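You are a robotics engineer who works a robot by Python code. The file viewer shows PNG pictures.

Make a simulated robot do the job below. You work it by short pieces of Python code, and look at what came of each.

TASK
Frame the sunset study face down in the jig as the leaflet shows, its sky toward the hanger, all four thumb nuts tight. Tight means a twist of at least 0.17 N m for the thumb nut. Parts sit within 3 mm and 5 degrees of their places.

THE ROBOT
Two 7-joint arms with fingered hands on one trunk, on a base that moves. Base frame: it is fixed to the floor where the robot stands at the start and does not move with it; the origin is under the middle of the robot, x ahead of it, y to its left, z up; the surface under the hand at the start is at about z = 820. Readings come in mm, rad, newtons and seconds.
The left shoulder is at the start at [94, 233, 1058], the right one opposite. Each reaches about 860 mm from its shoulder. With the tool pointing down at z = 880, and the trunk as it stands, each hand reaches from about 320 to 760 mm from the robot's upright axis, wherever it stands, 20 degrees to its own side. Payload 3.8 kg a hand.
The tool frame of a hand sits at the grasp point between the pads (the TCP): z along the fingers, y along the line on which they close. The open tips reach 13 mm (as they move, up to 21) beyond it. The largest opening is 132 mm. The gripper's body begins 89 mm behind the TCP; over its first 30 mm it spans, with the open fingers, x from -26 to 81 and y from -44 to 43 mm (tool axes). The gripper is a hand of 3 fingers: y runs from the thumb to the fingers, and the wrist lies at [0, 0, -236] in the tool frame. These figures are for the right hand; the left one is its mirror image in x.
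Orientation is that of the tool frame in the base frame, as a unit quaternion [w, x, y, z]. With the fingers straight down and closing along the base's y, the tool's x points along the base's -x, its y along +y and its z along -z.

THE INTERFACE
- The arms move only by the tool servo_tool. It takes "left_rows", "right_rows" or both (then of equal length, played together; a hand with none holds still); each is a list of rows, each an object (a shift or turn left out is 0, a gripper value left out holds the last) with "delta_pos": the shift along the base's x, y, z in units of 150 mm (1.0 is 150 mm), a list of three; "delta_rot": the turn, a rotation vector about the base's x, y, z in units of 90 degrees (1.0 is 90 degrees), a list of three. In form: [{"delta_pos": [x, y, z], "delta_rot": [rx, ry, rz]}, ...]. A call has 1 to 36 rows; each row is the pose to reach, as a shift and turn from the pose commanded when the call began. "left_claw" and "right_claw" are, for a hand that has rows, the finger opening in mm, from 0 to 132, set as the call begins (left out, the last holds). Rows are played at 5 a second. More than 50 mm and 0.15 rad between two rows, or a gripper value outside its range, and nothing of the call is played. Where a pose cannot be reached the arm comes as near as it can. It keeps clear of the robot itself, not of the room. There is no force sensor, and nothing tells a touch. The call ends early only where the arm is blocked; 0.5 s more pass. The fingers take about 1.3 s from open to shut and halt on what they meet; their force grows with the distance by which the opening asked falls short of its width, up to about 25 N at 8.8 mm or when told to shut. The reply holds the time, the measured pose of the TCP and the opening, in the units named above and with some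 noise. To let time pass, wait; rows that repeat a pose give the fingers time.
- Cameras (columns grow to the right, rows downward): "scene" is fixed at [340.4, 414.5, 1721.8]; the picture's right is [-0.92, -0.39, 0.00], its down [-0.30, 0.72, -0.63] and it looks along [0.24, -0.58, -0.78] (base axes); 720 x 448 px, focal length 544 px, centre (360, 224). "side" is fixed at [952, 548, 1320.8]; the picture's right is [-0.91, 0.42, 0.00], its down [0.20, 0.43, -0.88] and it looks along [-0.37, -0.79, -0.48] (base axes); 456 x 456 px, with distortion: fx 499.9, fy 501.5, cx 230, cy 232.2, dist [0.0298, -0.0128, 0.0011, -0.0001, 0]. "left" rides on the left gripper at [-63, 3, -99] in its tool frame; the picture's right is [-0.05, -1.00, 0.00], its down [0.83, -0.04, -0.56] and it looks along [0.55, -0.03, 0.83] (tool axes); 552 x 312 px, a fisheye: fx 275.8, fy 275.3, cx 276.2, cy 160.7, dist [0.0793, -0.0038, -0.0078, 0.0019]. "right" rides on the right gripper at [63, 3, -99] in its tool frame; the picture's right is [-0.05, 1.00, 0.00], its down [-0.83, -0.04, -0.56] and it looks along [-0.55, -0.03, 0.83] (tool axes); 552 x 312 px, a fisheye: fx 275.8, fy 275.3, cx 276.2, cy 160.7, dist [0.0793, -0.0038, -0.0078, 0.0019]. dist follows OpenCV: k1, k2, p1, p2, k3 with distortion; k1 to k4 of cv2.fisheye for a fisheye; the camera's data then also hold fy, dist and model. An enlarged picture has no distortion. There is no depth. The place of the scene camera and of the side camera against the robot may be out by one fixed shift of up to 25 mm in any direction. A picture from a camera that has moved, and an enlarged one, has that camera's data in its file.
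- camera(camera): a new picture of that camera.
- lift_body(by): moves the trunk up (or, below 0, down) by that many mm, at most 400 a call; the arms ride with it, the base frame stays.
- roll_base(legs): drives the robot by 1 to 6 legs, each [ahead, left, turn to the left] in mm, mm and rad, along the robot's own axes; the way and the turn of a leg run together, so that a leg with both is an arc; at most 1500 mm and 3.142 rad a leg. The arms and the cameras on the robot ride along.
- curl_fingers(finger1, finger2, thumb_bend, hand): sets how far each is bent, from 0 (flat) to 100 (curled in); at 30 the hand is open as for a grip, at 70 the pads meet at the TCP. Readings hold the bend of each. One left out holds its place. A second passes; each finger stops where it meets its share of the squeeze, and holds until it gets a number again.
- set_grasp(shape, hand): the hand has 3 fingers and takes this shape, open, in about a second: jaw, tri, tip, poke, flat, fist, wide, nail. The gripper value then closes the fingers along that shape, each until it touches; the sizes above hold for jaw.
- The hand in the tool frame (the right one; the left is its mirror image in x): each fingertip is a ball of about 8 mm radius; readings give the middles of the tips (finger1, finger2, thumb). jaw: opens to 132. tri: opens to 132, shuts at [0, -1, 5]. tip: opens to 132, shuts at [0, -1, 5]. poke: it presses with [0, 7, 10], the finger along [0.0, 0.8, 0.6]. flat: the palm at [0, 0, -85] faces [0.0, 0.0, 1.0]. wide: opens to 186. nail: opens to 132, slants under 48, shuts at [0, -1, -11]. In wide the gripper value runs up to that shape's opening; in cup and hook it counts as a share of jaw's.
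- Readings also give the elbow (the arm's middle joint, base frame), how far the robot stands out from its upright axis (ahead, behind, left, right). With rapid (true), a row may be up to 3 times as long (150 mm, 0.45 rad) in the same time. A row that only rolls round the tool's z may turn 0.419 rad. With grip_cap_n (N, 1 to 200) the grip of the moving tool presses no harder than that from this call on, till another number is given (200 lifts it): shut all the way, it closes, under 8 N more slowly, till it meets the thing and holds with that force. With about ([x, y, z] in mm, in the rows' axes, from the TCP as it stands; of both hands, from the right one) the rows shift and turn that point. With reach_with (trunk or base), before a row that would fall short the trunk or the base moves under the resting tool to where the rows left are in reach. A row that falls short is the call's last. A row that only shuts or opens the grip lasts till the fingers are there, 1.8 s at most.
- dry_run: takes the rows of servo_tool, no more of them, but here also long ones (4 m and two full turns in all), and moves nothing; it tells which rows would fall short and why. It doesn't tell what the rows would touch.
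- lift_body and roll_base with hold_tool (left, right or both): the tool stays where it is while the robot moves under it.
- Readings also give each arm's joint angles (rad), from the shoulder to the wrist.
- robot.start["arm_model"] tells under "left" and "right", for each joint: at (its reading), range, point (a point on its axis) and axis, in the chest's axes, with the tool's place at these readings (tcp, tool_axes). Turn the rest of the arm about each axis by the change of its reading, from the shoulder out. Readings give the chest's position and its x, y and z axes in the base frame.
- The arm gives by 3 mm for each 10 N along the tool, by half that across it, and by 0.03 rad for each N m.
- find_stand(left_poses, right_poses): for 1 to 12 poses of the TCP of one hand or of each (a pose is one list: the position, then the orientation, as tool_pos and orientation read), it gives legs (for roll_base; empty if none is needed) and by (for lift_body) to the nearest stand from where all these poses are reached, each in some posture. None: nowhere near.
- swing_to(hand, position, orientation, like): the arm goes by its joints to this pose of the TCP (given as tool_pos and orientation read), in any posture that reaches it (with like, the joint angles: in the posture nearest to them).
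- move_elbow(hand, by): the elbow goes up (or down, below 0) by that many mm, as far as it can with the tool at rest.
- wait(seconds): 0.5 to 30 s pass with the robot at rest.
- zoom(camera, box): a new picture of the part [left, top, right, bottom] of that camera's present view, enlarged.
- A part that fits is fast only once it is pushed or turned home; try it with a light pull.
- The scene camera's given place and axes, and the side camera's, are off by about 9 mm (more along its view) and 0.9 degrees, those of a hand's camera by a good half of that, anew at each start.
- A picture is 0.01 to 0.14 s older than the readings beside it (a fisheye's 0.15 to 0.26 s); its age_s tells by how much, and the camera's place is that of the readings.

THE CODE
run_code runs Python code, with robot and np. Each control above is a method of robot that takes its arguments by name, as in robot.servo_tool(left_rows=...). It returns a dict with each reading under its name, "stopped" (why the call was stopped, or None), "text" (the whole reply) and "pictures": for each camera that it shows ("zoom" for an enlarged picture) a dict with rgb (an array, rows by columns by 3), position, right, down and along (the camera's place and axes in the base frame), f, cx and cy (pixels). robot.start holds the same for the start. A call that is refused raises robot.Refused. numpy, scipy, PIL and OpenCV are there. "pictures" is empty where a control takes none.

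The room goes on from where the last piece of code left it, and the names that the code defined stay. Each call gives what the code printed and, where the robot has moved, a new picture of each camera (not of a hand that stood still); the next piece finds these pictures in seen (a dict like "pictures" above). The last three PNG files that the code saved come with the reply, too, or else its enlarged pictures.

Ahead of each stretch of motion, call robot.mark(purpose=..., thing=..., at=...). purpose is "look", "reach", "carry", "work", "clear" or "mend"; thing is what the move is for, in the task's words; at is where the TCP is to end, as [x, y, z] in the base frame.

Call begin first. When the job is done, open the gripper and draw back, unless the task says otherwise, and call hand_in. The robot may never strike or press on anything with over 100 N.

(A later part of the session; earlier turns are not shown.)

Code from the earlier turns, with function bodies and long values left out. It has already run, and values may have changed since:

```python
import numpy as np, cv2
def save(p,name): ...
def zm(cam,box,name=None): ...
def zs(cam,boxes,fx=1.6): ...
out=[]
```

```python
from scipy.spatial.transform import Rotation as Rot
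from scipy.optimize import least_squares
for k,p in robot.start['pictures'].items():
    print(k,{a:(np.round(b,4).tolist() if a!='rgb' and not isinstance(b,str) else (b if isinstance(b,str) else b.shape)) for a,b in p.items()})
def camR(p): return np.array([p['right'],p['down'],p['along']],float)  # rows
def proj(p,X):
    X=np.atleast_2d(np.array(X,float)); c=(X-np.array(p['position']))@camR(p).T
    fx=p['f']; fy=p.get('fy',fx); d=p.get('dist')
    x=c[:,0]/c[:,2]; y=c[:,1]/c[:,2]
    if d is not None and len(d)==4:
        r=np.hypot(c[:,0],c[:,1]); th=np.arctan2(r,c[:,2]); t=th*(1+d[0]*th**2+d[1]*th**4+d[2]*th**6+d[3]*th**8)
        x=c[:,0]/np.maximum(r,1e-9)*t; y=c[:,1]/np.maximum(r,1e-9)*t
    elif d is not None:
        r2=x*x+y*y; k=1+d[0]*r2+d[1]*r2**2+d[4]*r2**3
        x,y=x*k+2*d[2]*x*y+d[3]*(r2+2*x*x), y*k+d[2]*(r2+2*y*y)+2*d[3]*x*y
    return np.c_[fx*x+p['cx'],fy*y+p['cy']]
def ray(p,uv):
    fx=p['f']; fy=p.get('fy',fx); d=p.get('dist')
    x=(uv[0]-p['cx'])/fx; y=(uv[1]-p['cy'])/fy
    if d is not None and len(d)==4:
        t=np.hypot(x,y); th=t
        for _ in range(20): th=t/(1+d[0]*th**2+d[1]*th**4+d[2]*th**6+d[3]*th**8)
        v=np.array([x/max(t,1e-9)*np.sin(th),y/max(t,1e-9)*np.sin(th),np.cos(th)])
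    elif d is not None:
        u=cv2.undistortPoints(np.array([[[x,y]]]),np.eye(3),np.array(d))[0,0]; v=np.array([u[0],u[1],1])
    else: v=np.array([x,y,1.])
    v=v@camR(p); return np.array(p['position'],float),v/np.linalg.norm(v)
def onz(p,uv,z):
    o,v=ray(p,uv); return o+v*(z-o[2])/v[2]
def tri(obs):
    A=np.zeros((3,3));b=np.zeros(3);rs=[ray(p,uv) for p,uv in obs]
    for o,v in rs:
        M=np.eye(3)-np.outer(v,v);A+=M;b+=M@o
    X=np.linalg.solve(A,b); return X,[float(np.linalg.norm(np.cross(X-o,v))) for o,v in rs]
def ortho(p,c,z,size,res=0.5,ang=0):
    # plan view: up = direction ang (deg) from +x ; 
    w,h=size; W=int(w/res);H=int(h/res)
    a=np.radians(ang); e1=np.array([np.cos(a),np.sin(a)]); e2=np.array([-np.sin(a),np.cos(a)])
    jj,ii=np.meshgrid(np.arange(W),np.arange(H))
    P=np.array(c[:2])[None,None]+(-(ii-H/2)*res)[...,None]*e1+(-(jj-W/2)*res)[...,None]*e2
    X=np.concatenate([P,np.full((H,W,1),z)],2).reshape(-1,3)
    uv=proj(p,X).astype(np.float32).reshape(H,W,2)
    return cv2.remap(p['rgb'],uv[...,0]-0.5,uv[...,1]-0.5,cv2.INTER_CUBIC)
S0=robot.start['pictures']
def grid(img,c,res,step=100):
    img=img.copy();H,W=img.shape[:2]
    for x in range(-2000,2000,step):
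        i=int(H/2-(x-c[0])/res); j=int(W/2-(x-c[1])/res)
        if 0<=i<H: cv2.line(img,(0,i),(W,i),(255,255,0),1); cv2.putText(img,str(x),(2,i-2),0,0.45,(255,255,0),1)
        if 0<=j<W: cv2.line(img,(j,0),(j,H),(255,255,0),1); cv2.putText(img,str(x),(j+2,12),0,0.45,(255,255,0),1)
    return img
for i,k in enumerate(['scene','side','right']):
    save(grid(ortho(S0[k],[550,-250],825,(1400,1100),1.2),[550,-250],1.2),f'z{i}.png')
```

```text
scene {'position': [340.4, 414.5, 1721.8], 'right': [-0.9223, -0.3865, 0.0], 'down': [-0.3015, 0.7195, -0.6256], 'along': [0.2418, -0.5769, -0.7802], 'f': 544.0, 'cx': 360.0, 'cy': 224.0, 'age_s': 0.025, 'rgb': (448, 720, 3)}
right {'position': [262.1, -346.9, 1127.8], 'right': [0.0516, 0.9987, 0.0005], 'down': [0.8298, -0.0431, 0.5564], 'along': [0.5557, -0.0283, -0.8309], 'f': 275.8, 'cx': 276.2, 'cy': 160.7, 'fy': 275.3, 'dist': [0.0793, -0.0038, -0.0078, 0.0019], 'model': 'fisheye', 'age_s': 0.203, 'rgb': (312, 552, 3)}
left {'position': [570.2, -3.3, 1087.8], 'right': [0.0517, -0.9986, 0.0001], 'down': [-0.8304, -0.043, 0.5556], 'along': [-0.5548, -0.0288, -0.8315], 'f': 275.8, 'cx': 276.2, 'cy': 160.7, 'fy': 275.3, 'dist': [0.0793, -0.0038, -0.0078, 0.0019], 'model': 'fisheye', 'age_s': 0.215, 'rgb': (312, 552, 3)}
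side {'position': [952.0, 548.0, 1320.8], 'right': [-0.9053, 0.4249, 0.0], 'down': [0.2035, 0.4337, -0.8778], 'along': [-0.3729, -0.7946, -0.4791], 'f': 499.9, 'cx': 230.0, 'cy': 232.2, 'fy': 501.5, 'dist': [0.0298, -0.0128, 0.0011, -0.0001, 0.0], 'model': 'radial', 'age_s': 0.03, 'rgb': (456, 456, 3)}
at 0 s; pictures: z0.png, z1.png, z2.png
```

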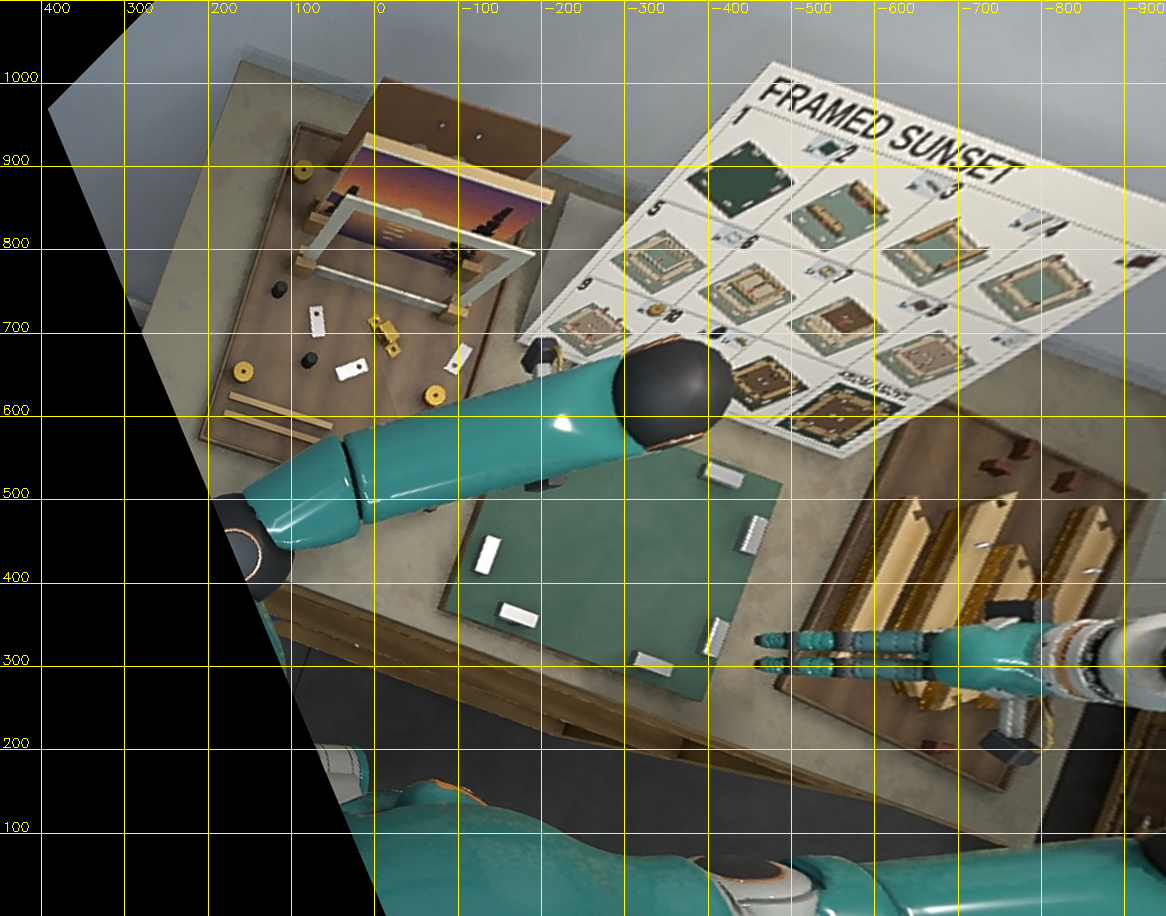

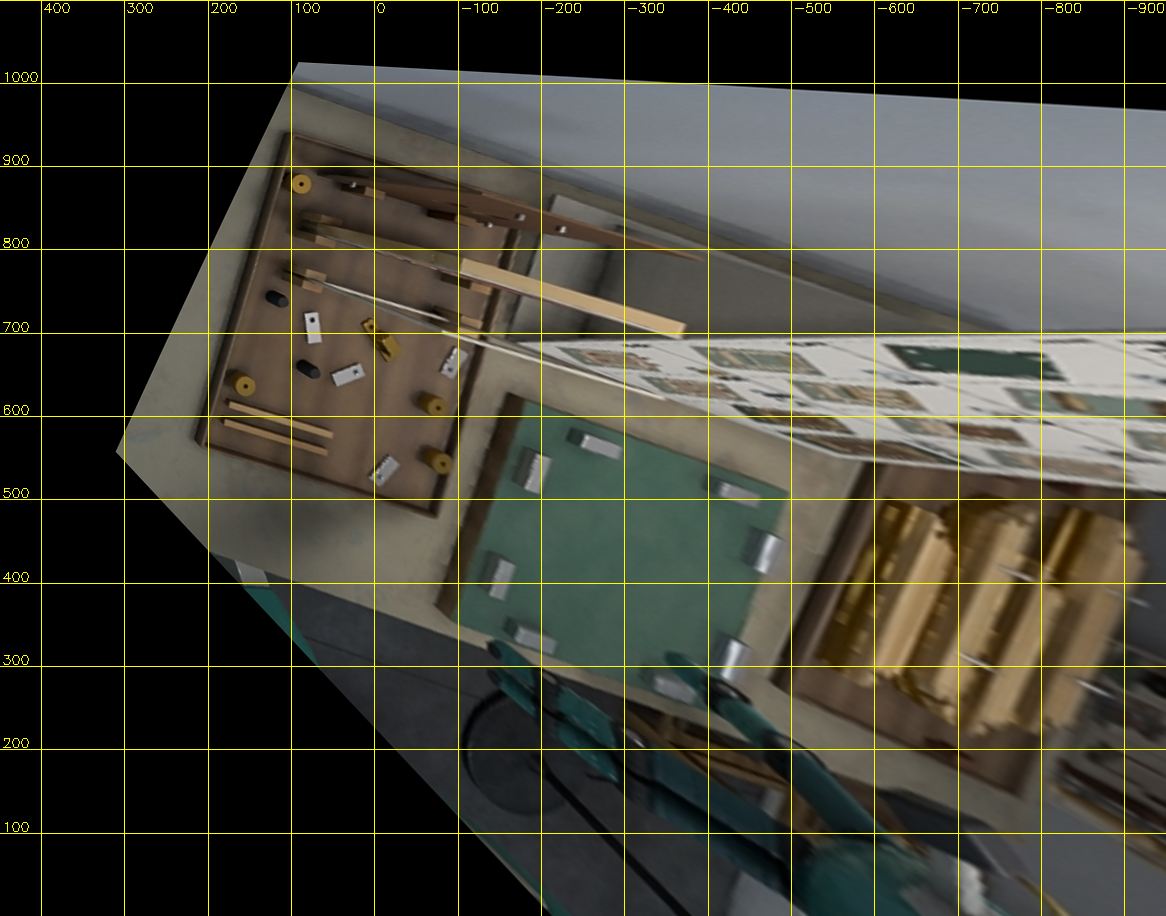

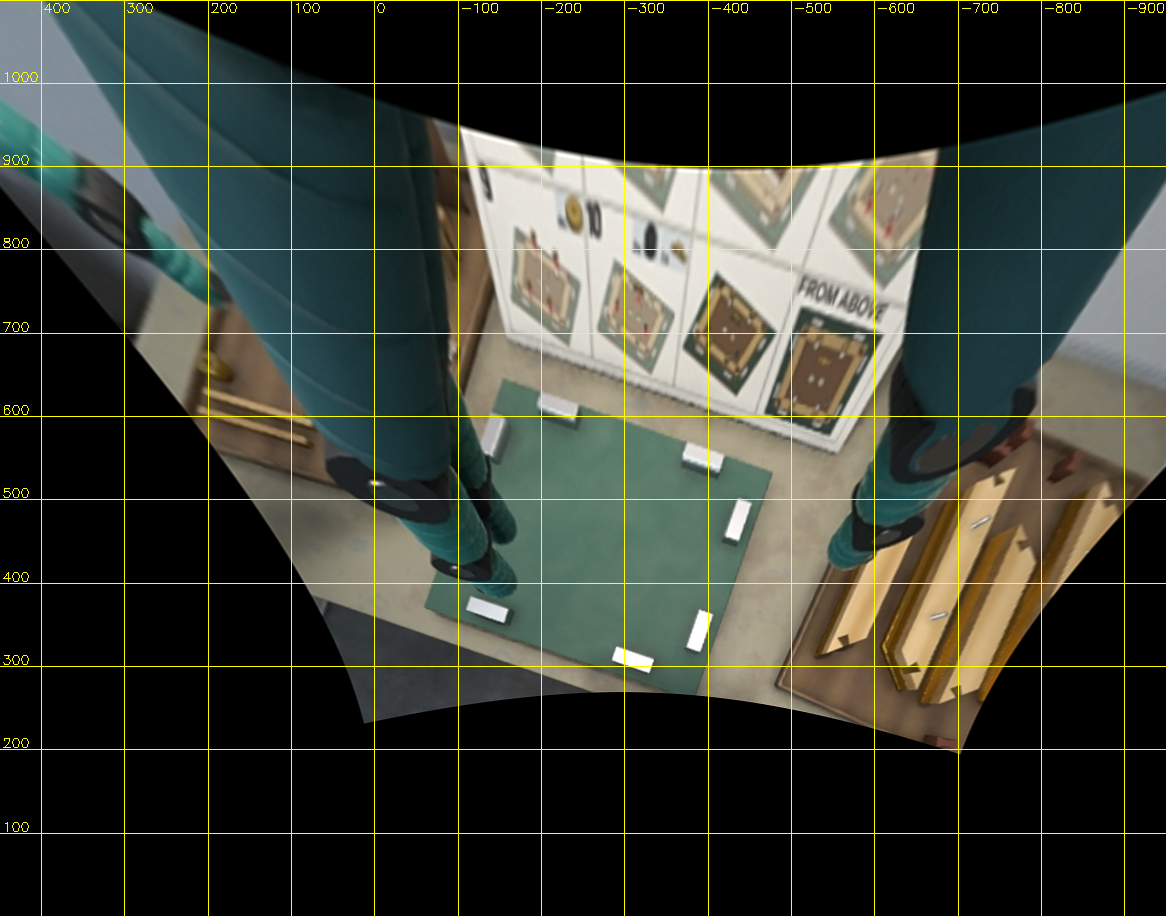

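```python
import time
for i in range(4):
    r=robot.camera(camera='right')
    p=r['pictures']['right']
    print(list(r.keys()) if i==0 else '', np.round(p['position'],2),np.round(p['along'],4),np.round(p['right'],4), r.get('right_tool_pos'), r.get('right_orientation'), r.get('robot x, y, heading'))
print(r['text'])
for i in range(2):
    p=zm('right',[140,205,240,290]); print({a:b for a,b in p.items() if a!='rgb'})
p=zm('scene',[140,205,240,290]); print({a:b for a,b in p.items() if a!='rgb'})
p=zm('side',[140,205,240,290]); print({a:b for a,b in p.items() if a!='rgb'})
print([a for a in dir(robot) if not a.startswith('_')])
```

```text
['stopped', 'text', 'taken', 'pictures'] [ 262.1 -346.9 1127.8] [ 0.5557 -0.0283 -0.8309] [5.160e-02 9.987e-01 5.000e-04] None None None
 [ 262.1 -346.9 1127.8] [ 0.5557 -0.0283 -0.8309] [5.160e-02 9.987e-01 5.000e-04] None None None
 [ 262.1 -346.9 1127.8] [ 0.5557 -0.0283 -0.8309] [5.160e-02 9.987e-01 5.000e-04] None None None
 [ 262.1 -346.9 1127.8] [ 0.5557 -0.0283 -0.8309] [5.160e-02 9.987e-01 5.000e-04] None None None
taken
{'position': array([ 262.1, -346.9, 1127.8]), 'right': array([5.160e-02, 9.987e-01, 5.000e-04]), 'down': array([ 0.8298, -0.0431,  0.5564]), 'along': array([ 0.5557, -0.0283, -0.8309]), 'f': 1285.6, 'cx': 722.4, 'cy': -172.3, 'age_s': 0.203}
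{'position': array([ 262.1, -346.9, 1127.8]), 'right': array([5.160e-02, 9.987e-01, 5.000e-04]), 'down': array([ 0.8298, -0.0431,  0.5564]), 'along': array([ 0.5557, -0.0283, -0.8309]), 'f': 1285.6, 'cx': 722.4, 'cy': -172.3, 'age_s': 0.203}
{'position': array([ 340.4,  414.5, 1721.8]), 'right': array([-0.9223, -0.3865,  0.    ]), 'down': array([-0.3015,  0.7195, -0.6256]), 'along': array([ 0.2418, -0.5769, -0.7802]), 'f': 2867.4, 'cx': 1256.0, 'cy': 100.1, 'age_s': 0.025}
{'position': array([ 952. ,  548. , 1320.8]), 'right': array([-0.9053,  0.4249,  0.    ]), 'down': array([ 0.2035,  0.4337, -0.8778]), 'along': array([-0.3729, -0.7946, -0.4791]), 'f': 2282.3, 'cx': 410.3, 'cy': 158.4, 'age_s': 0.03}
['Refused', 'start']
at 0 s; pictures: 023_zoom.png, 024_zoom.png, 025_zoom.png
```

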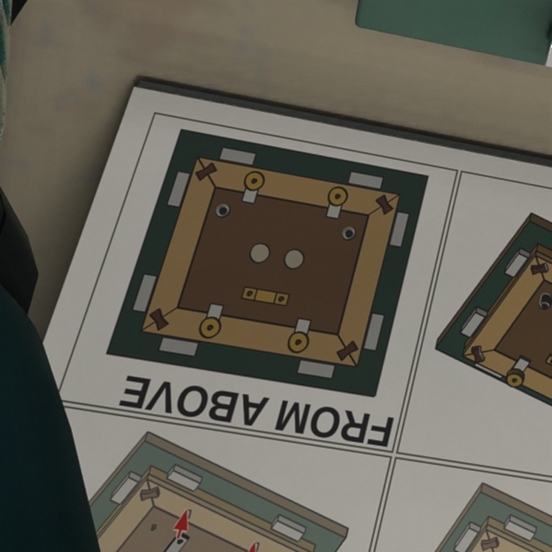

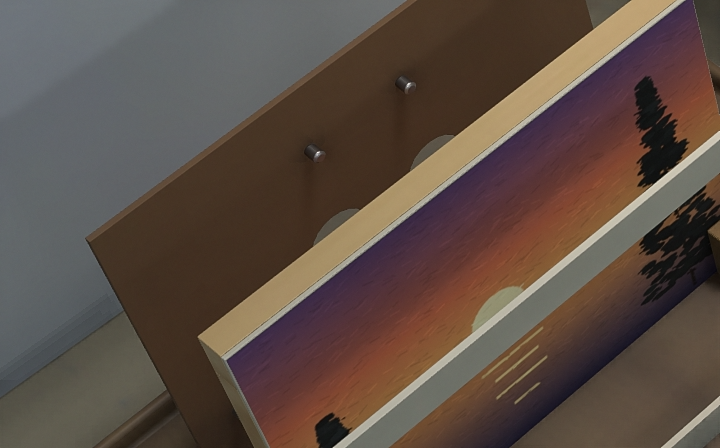

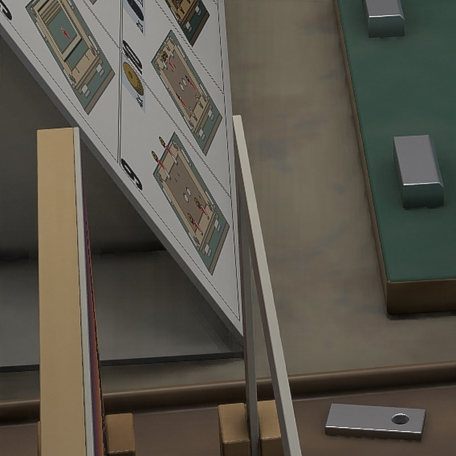

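```python
lib=r'''
import numpy as np, cv2, time, pickle
from PIL import Image
from scipy.spatial.transform import Rotation as Rot
from scipy.optimize import least_squares
from scipy.ndimage import map_coordinates
np.set_printoptions(suppress=True,precision=2,linewidth=160)
def q2R(q): return Rot.from_quat([q[1],q[2],q[3],q[0]]).as_matrix()
def R2q(R):
    q=Rot.from_matrix(R).as_quat(); return [float(q[3]),float(q[0]),float(q[1]),float(q[2])]
def rv(v): return Rot.from_rotvec(v).as_matrix()
def Rz(d): return rv([0,0,np.radians(d)])
'''
exec(lib)
# nominal mount from the start data
for h in ('left','right'):
    p=S0[h]; R=q2R(robot.start[h+'_orientation']); t=np.array(robot.start[h+'_tool_pos'])
    print(h,R.T@(p['position']-t), np.round(camR(p)@R,4).tolist())
t0=time.time()
pR=zm('right',[190,0,500,245]); pL=zm('left',[310,0,552,250]); pL2=zm('left',[230,0,380,100]);print(time.time()-t0)
def big(p,name,fx=2): save(cv2.resize(p['rgb'],None,fx=fx,fy=fx,interpolation=cv2.INTER_CUBIC),name)
big(pR,'z0.png');big(pL,'z1.png');big(pL2,'z2.png')
```

```text
left [ -62.9     1.33 -100.  ] [[-0.0537, -0.9985, -0.0001], [0.8303, -0.0447, -0.5556], [0.5547, -0.0299, 0.8315]]
right [  64.1     2.07 -100.73] [[-0.0496, 0.9988, -0.0004], [-0.831, -0.0414, -0.5547], [-0.5541, -0.0272, 0.832]]
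2.0406720638275146
at 0 s; pictures: z0.png, z1.png, z2.png
```

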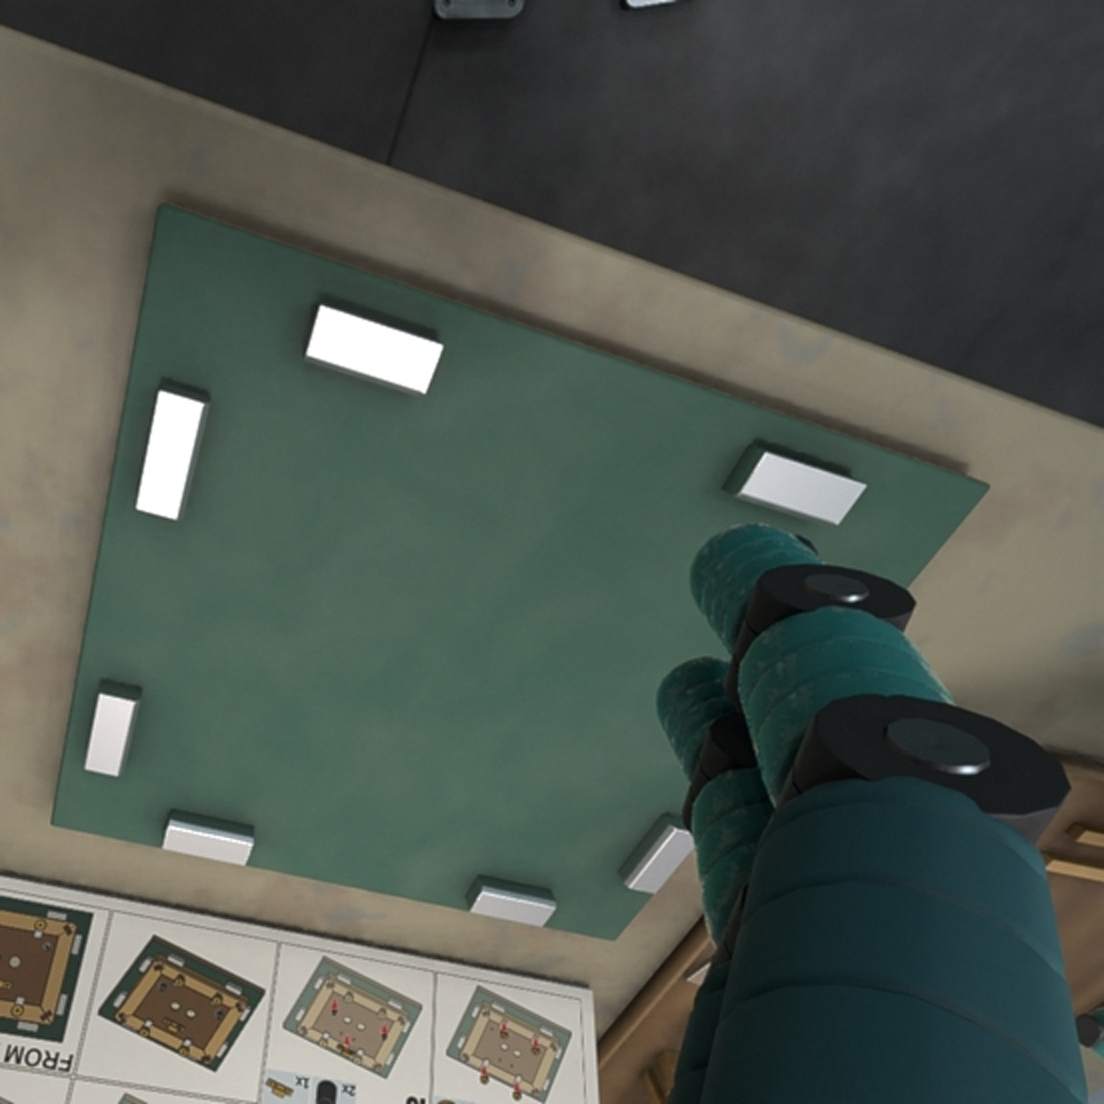

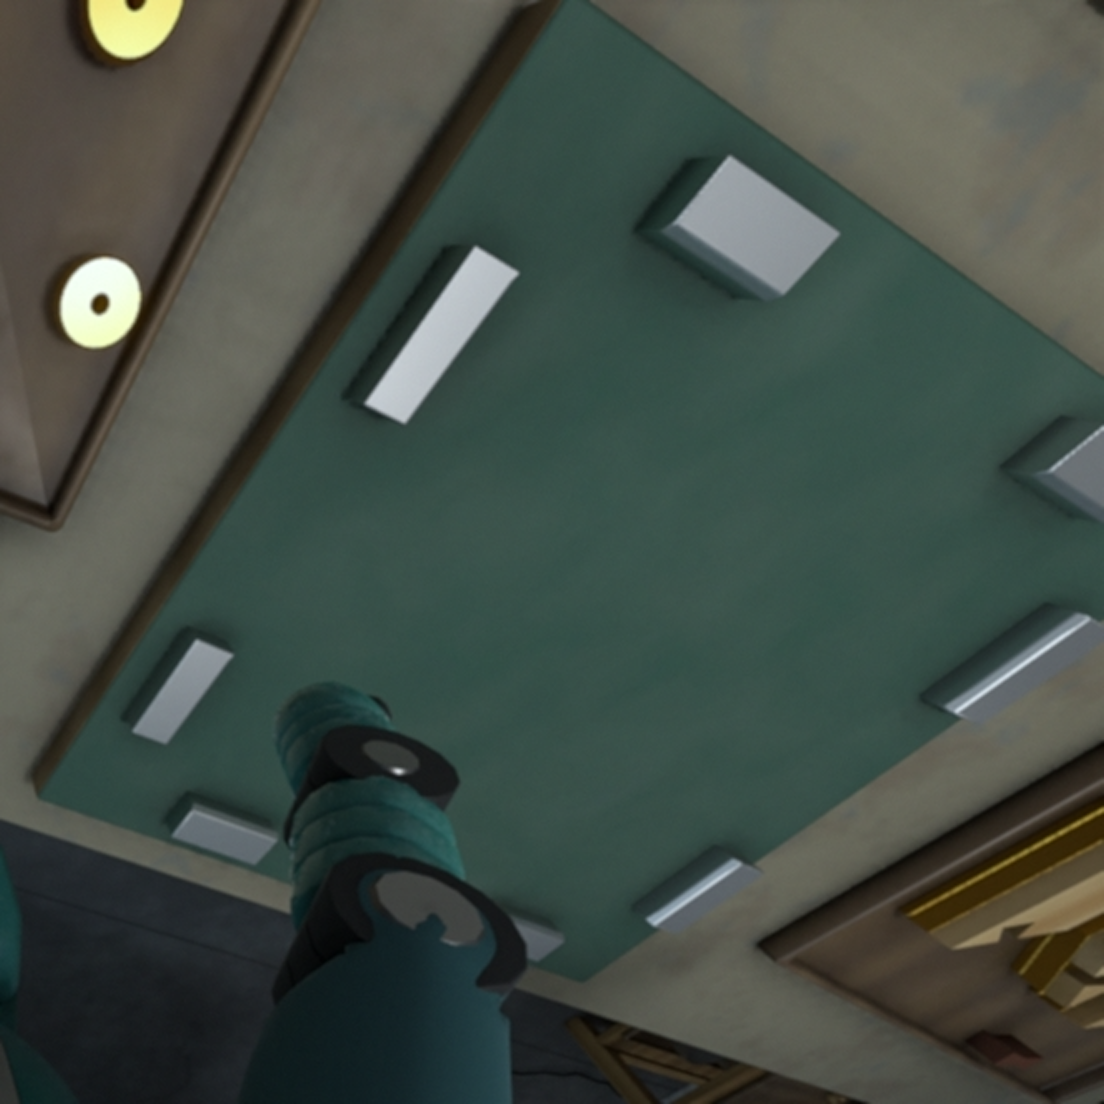

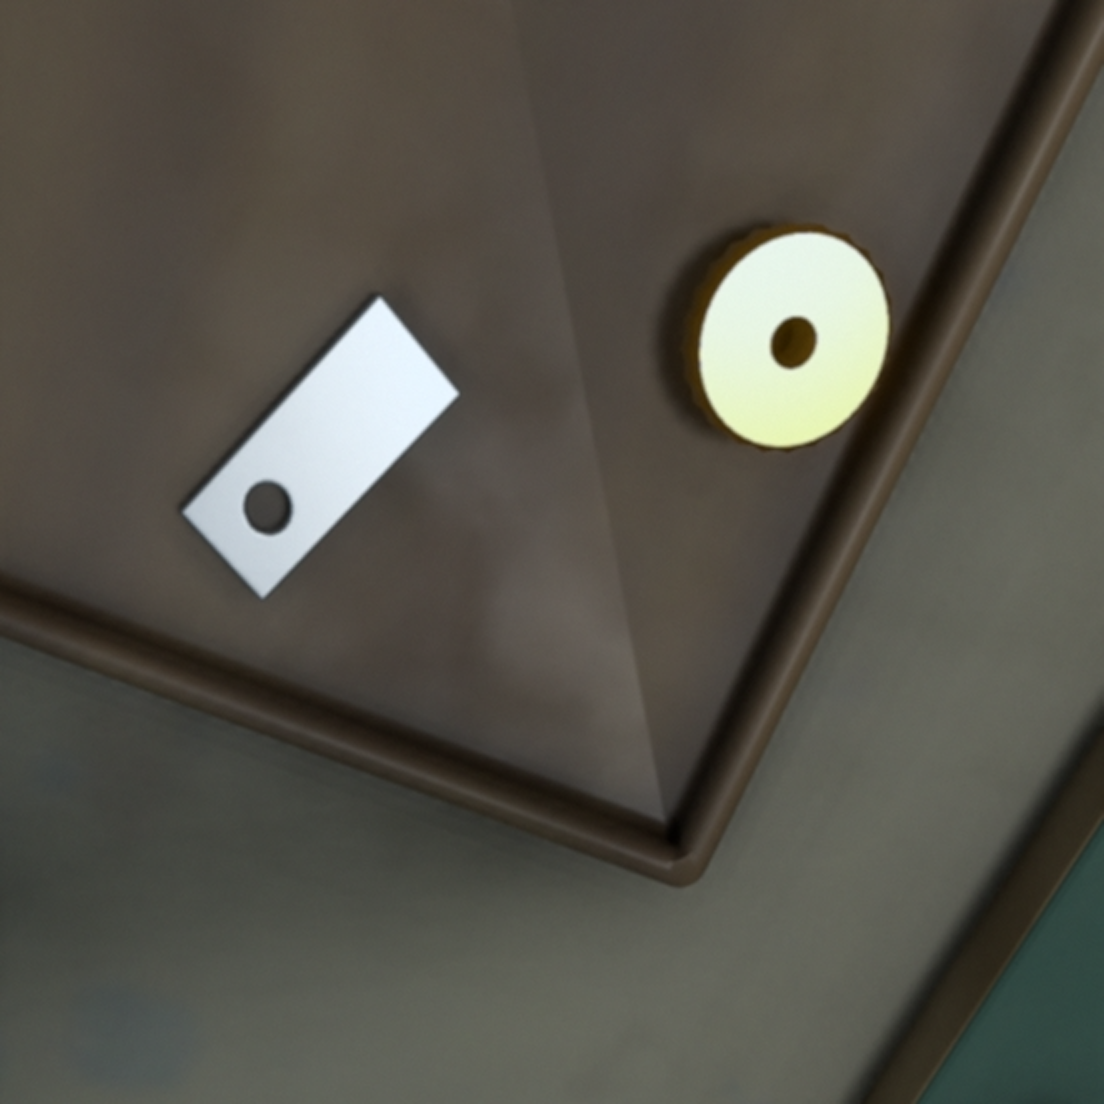

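```python
pS=zm('scene',[380,155,560,340]); pD=zm('side',[205,170,385,280]); pS2=zm('scene',[490,150,570,210])
big(pS,'z0.png');big(pD,'z1.png',2.5);big(pS2,'z2.png',1.5)
for h in ('left','right'):
    R=q2R(robot.start[h+'_orientation']); t=np.array(robot.start[h+'_tool_pos'])
    T=np.array(robot.start[h+'_fingertips'])@R.T+t
    print(h,T, proj(pS2,T)*1.5, proj(pD,T)*2.5)
```

```text
left [[519.75  68.78 982.5 ]
 [495.55  69.92 982.3 ]
 [507.25 -79.1  983.3 ]] [[-1600.27  2015.87]
 [-1438.24  2086.93]
 [-1114.55  1211.09]] [[1004.33  620.46]
 [1094.34  601.47]
 [ 681.67  360.83]]
right [[ 314.26 -275.08 1022.08]
 [ 339.16 -275.03 1022.13]
 [ 326.56 -424.2  1023.1 ]] [[ 525.13  500.37]
 [ 364.75  453.99]
 [ 637.69 -134.66]] [[ 856.3   -73.07]
 [ 792.99  -63.73]
 [ 581.56 -179.34]]
at 0 s; pictures: z0.png, z1.png, z2.png
```

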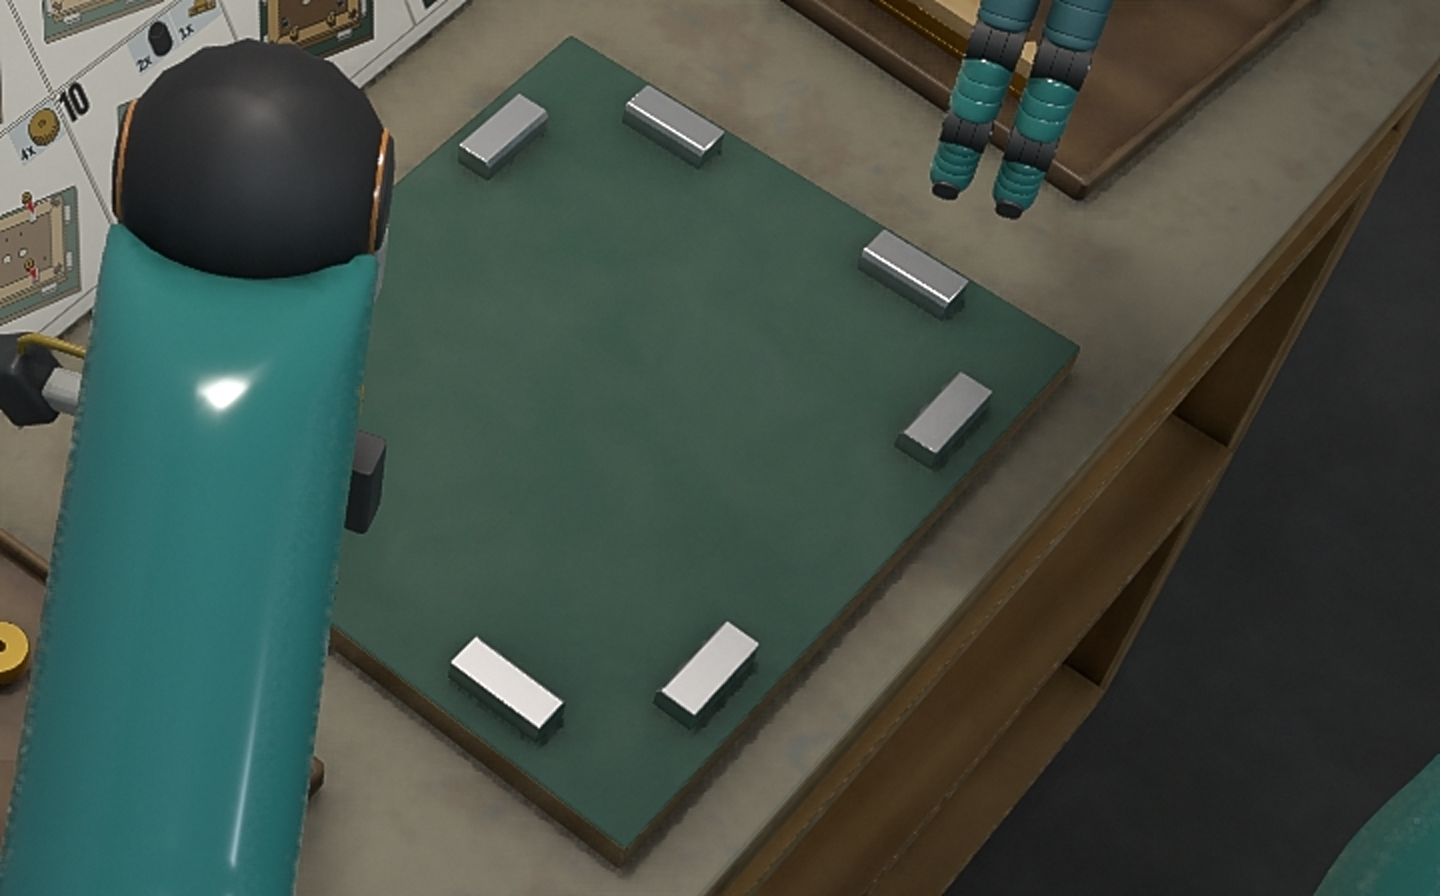

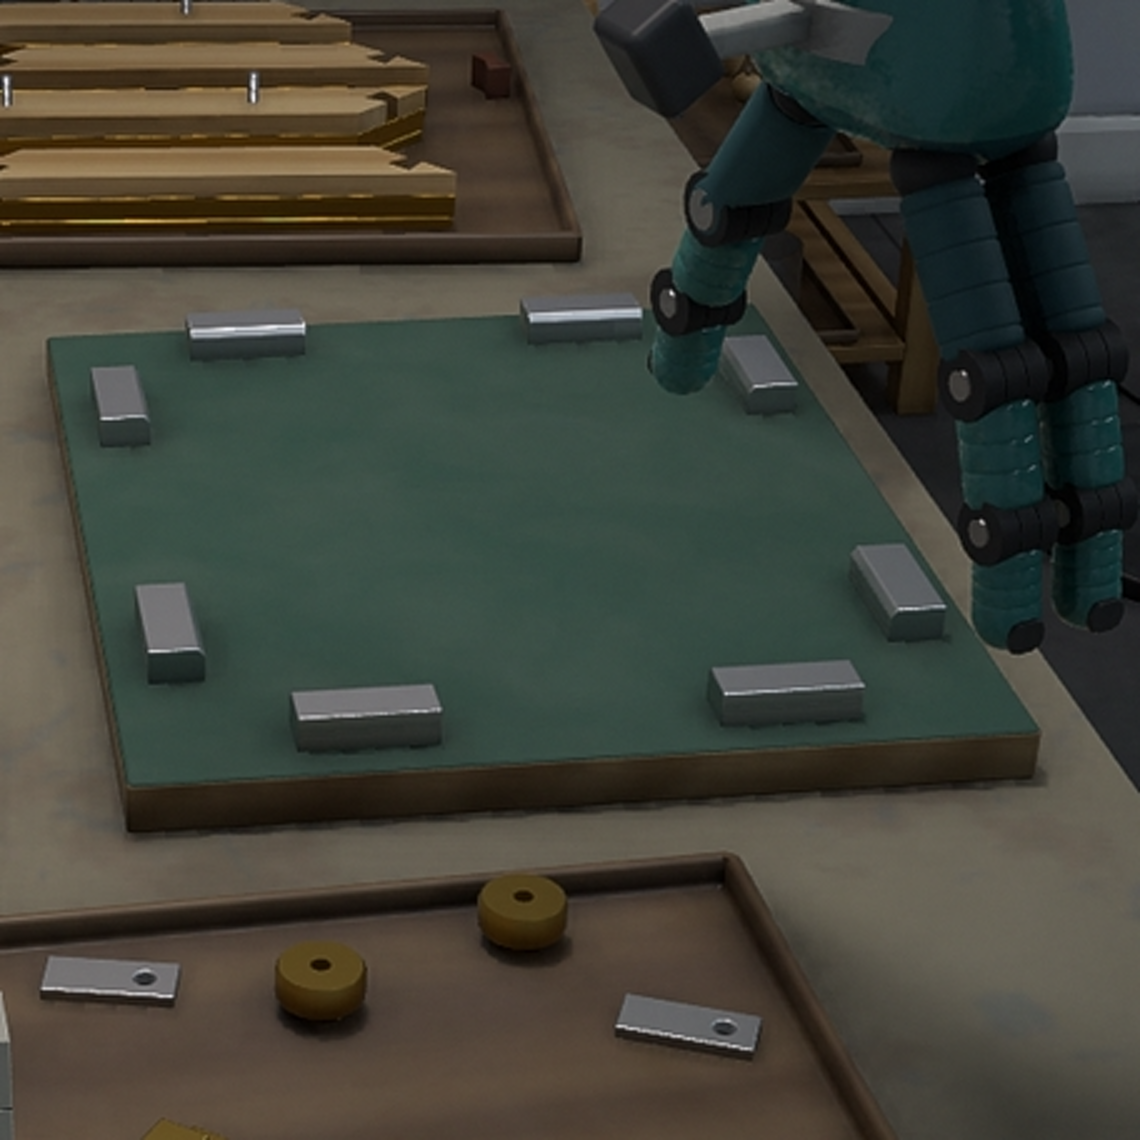

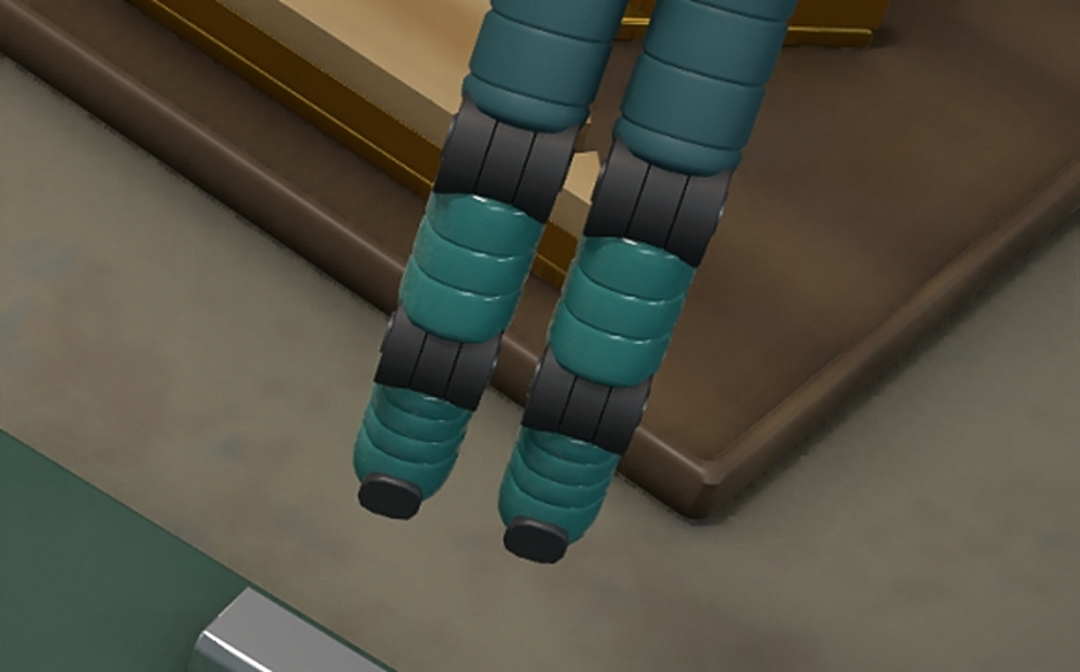

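```python
lib2=r'''
CAL={k:np.zeros(6) for k in ('scene','side','left','right')}   # dp(mm), dr(mrad) in camera axes
def cor(p,cal=None,extra=None):
    c=(cal or CAL)[p['cam']]
    if extra is not None: c=c+extra
    R=camR(p).T; R2=R@rv(c[3:6]*1e-3); q=dict(p); q['position']=np.array(p['position'])+R@c[:3]
    q['right'],q['down'],q['along']=R2.T; return q
def solve(par,fun,pri=None,loss='soft_l1',cov=False,**kw):
    keys=list(par); sz=[np.size(par[k]) for k in keys]; x0=np.concatenate([np.ravel(np.array(par[k],float)) for k in keys])
    def un(x):
        d={};i=0
        for k,s in zip(keys,sz): d[k]=x[i:i+s];i+=s
        return d
    def f(x):
        d=un(x); r=np.ravel(fun(d))
        if loss=='soft_l1': r=np.sign(r)*np.sqrt(2*(np.sqrt(1+r*r)-1))
        elif loss=='cauchy': r=np.sign(r)*np.sqrt(np.log1p(r*r))
        rs=[r]
        for k,(m,s) in (pri or {}).items(): rs.append(np.ravel((d[k]-np.array(m))/np.array(s)))
        return np.concatenate(rs)
    s=least_squares(lambda y:f(x0+y),np.zeros_like(x0),jac=lambda y:_jac(lambda z:f(x0+z),y),method='trf',max_nfev=kw.get('n',40))
    if cov:
        J=s.jac; return un(x0+s.x),un(np.sqrt(np.diag(np.linalg.pinv(J.T@J))))
    return un(x0+s.x)
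def _jac(f,y,h=1e-4):
    f0=f(y); J=np.empty((len(f0),len(y)))
    for i in range(len(y)):
        z=y.copy(); z[i]+=h; J[:,i]=(f(z)-f0)/h
    return J
def zm(cam,box,name=None):
    p=dict(robot.zoom(camera=cam,box=[float(b) for b in box])['pictures']['zoom']); p['cam']=cam
    if name: save(p,name)
    return p
def full(cam):
    p=dict(robot.camera(camera=cam)['pictures'][cam]); p['cam']=cam; return p
'''
exec(lib2)
for p,c in ((pR,'right'),(pL,'left'),(pL2,'left'),(pS,'scene'),(pS2,'scene'),(pD,'side')): p['cam']=c
for k in S0: S0[k]['cam']=k
def jigpts(J,G):
    # J: cx,cy,z,yaw ; G: A,B,h, uo,vc,L (near/far stops) , vo,uc, th
    A,B,h,uo,vc,L,vo,uc,th=G
    P={'NR':(-A,-B,0),'NL':(-A,B,0),'FR':(A,-B,0),'FL':(A,B,0),'FLb':(A,B,-th),'NLb':(-A,B,-th)}
    for a,su in (('n',-1),('f',1)):
        for b,sv in (('R',-1),('L',1)):
            for e,se in (('r',-1),('l',1)): P[a+b+e]=(su*uo,sv*vc+se*L/2,h)
    for a,sv in (('r',-1),('l',1)):
        for b,su in (('N',-1),('F',1)):
            for e,se in (('n',-1),('f',1)): P[a+b+e]=(su*uc+se*L/2,sv*vo,h)
    R=Rz(J[3]); return {k:R@np.array(v)+J[:3] for k,v in P.items()}
obsJ=[(pR,2,{'NR':(161,203),'NL':(990,485),'FR':(51,823),'FL':(614,939),'nRr':(320,305),'nRl':(443,344),'nLr':(765,451),'nLl':(867,485),'rNn':(160,390),'rNf':(137,511),'rFn':(100,693),'rFf':(85,769),'fRr':(163,847),'fRl':(245,865),'fLr':(469,911),'fLl':(541,925)}),
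(pL,2,{'NL':(41,797),'NR':(582,981),'lFf':(476,246),'lFn':(364,404),'lNf':(197,638),'lNn':(133,734),'nLl':(172,837),'nLr':(257,865),'fLl':(729,156),'fLr':(839,234),'nut3':(100,303)}),
(pL2,2,{'nut3':(793,342),'clip4':(268,507)}),
(pS,2,{'FR':(572,36),'NR':(1080,347),'NL':(623,848),'nRr':(992,391),'nRl':(932,454),'nLr':(758,644),'nLl':(693,716),'lNn':(538,729),'lNf':(451,662),'fRr':(520,95),'fRl':(460,148),'rFf':(648,85),'rFn':(723,131),'rNf':(886,229),'rNn':(967,280)}),
(pD,2.5,{'FR':(48,338),'FL':(127,786),'NL':(1040,731),'FLb':(129,831),'NLb':(1034,776),'lFf':(294,720),'lFn':(441,712),'lNf':(724,695),'lNn':(864,686),'fLl':(147,652),'fLr':(136,585),'fRl':(100,421),'fRr':(91,368),'nLl':(944,606),'nLr':(903,544),'nut3':(523,896),'clip4':(724,1027)})]
def tips(r,h):
    return np.array(r[h+'_fingertips'])@q2R(r[h+'_orientation']).T+np.array(r[h+'_tool_pos'])
TL=tips(robot.start,'left');TR=tips(robot.start,'right')
obsT=[(pS2,1.5,TR[0],(550,500)),(pS2,1.5,TR[1],(403,458)),(pD,2.5,TL[0],(1007,617)),(pD,2.5,TL[1],(1087,597)),(pD,2.5,TL[2],(683,362))]
def fun(d):
    P=jigpts(d['J'],d['G']);P['nut3']=d['nut3'];P['clip4']=d['clip4'];r=[]
    for p,s,o in obsJ:
        q=cor(p,d); r.append((proj(q,[P[k] for k in o])*s-np.array(list(o.values()))).ravel()/1.5)
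    for p,s,X,uv in obsT: r.append((proj(cor(p,d),X)[0]*s-uv)/5)
    return np.concatenate(r)
par={k:np.zeros(6) for k in CAL}; par.update(J=[450,-275,835,-19],G=[135,165,10,120,90,40,150,60,15],nut3=[545,-70,835],clip4=[530,0,825])
pri={'scene':(0,[15]*3+[12]*3),'side':(0,[15]*3+[12]*3),'left':(0,[3]*3+[6]*3),'right':(0,[3]*3+[6]*3)}
d,sd=solve(par,fun,pri,cov=True)
for k in d: print(k,d[k],sd[k])
print(np.round(fun(d),1))
```

```text
scene [ 3.63 -6.7  -5.75 -9.34 -8.8  -8.02] [4.41 3.46 4.16 3.2  4.24 2.88]
side [-1.23 -4.23 -8.54 -4.9  -0.8   7.13] [2.8  1.74 4.54 2.03 2.64 1.86]
left [ 0.65 -2.11 -3.26 -0.03  5.95 -2.29] [1.47 1.03 1.74 2.25 2.89 2.89]
right [ 1.71  0.57  4.8  -1.99 -3.32  5.43] [1.75 1.25 1.34 2.5  2.66 2.81]
J [ 447.09 -271.33  837.    -19.42] [0.9  1.28 1.22 0.16]
G [137.24 161.8   12.41 125.39  83.64  43.18 150.04  64.22  15.5 ] [0.6  0.72 0.29 0.53 0.4  0.27 0.66 0.31 0.49]
nut3 [557.95 -61.97 839.41] [1.24 1.31 1.26]
clip4 [534.39   1.51 829.58] [1.26 1.44 1.24]
[-0.3  0.5  0.   0.4  0.6  0.7 -0.1  0.2  0.5 -0.2  0.9  1.   0.   0.2 -0.6 -0.3 -0.2 -0.4 -0.5 -1.9 -0.2  0.1 -0.  -0.4 -0.4  0.2  0.3 -0.4 -0.  -0.6  0.5
  0.1 -2.   0.7  0.5  0.4  0.2 -0.3  0.4 -0.2  0.8  0.9 -0.1 -1.5  0.6 -0.6 -0.6 -0.5 -0.2  0.2 -0.   0.1 -0.1  0.4  0.  -0.1 -0.1  0.1 -0.3  0.2 -0.3 -0.2
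  0.6 -0.  -0.5  0.4  1.6 -0.4  0.3 -0.1 -0.2 -0.5  0.1  0.  -0.5  0.4 -0.4 -0.3 -0.2 -1.4 -0.1 -0.   1.3  0.7 -1.3  0.3  1.   0.7 -0.3  0.4  0.2  0.3 -0.2
  0.4 -0.7  0.2 -0.6 -0.2  1.8 -0.5  0.2 -0.8 -0.4 -0.5  0.5 -0.   0.7  0.2 -1.   0.4  0.5 -1.2 -0.4  0.4  1.1  0.8  0.2 -0.3 -0.1 -0.  -0.4  0.   0.5  0.6
 -2.1 -0.6 -0.9  0.1  0.9  0.2 -0.2 -0.4]
at 0 s; pictures: none, as the robot has not moved
```

```python
for k in CAL: CAL[k]=d[k].copy()
JIG=d['J'].copy(); JG=d['G'].copy()
lib3=r'''
SZ={'scene':(720,448),'side':(456,456),'left':(552,312),'right':(552,312)}
def look(cam,X,half=None,px=None,base=None):
    b=cor(base or full(cam)); X=np.array(X,float); uv=proj(b,X)[0]
    if px is None: px=half*b['f']/np.linalg.norm(X-b['position'])
    W,H=SZ[cam]; ax=px*(720/448 if cam=='scene' else 1)
    box=[max(0,uv[0]-ax),max(0,uv[1]-px),min(W,uv[0]+ax),min(H,uv[1]+px)]
    return zm(cam,box)
def draw(p,segs=(),pts=(),fx=2,col=(255,0,255),img=None,q=None):
    q=q or cor(p)
    if img is None: img=cv2.resize(p['rgb'],None,fx=fx,fy=fx,interpolation=cv2.INTER_CUBIC)
    for a,b in segs:
        t=np.linspace(0,1,8 if 'dist' in p else 2)[:,None]; uv=proj(q,np.array(a)*(1-t)+np.array(b)*t)*fx-0.5
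        if np.abs(uv).max()<20000: cv2.polylines(img,[np.round(uv*16).astype(np.int32)],False,col,1,cv2.LINE_AA,4)
    for X in pts:
        uv=proj(q,X)[0]*fx-0.5
        if np.abs(uv).max()<20000: cv2.drawMarker(img,tuple(np.round(uv).astype(int).tolist()),col,cv2.MARKER_CROSS,11,1)
    return img
def mont(imgs,name='m.png',n=None):
    n=n or len(imgs); H=max(i.shape[0] for i in imgs); rows=[]
    for k in range(0,len(imgs),n):
        rows.append(np.hstack([np.pad(i,((0,H-i.shape[0]),(0,0),(0,0))) for i in imgs[k:k+n]]))
    W=max(r.shape[1] for r in rows); save(np.vstack([np.pad(r,((0,0),(0,W-r.shape[1]),(0,0))) for r in rows]),name)
'''
exec(lib3)
pr1=zm('right',[0,15,135,130]); ps1=zm('scene',[445,62,565,140]); pd1=zm('side',[165,125,235,180]); pd2=zm('side',[225,125,295,180])
big(pr1,'z0.png');big(ps1,'z1.png');mont([draw(pd1,fx=1.75),draw(pd2,fx=1.75)],'z2.png')
```

```text
at 0 s; pictures: z0.png, z1.png, z2.png
```

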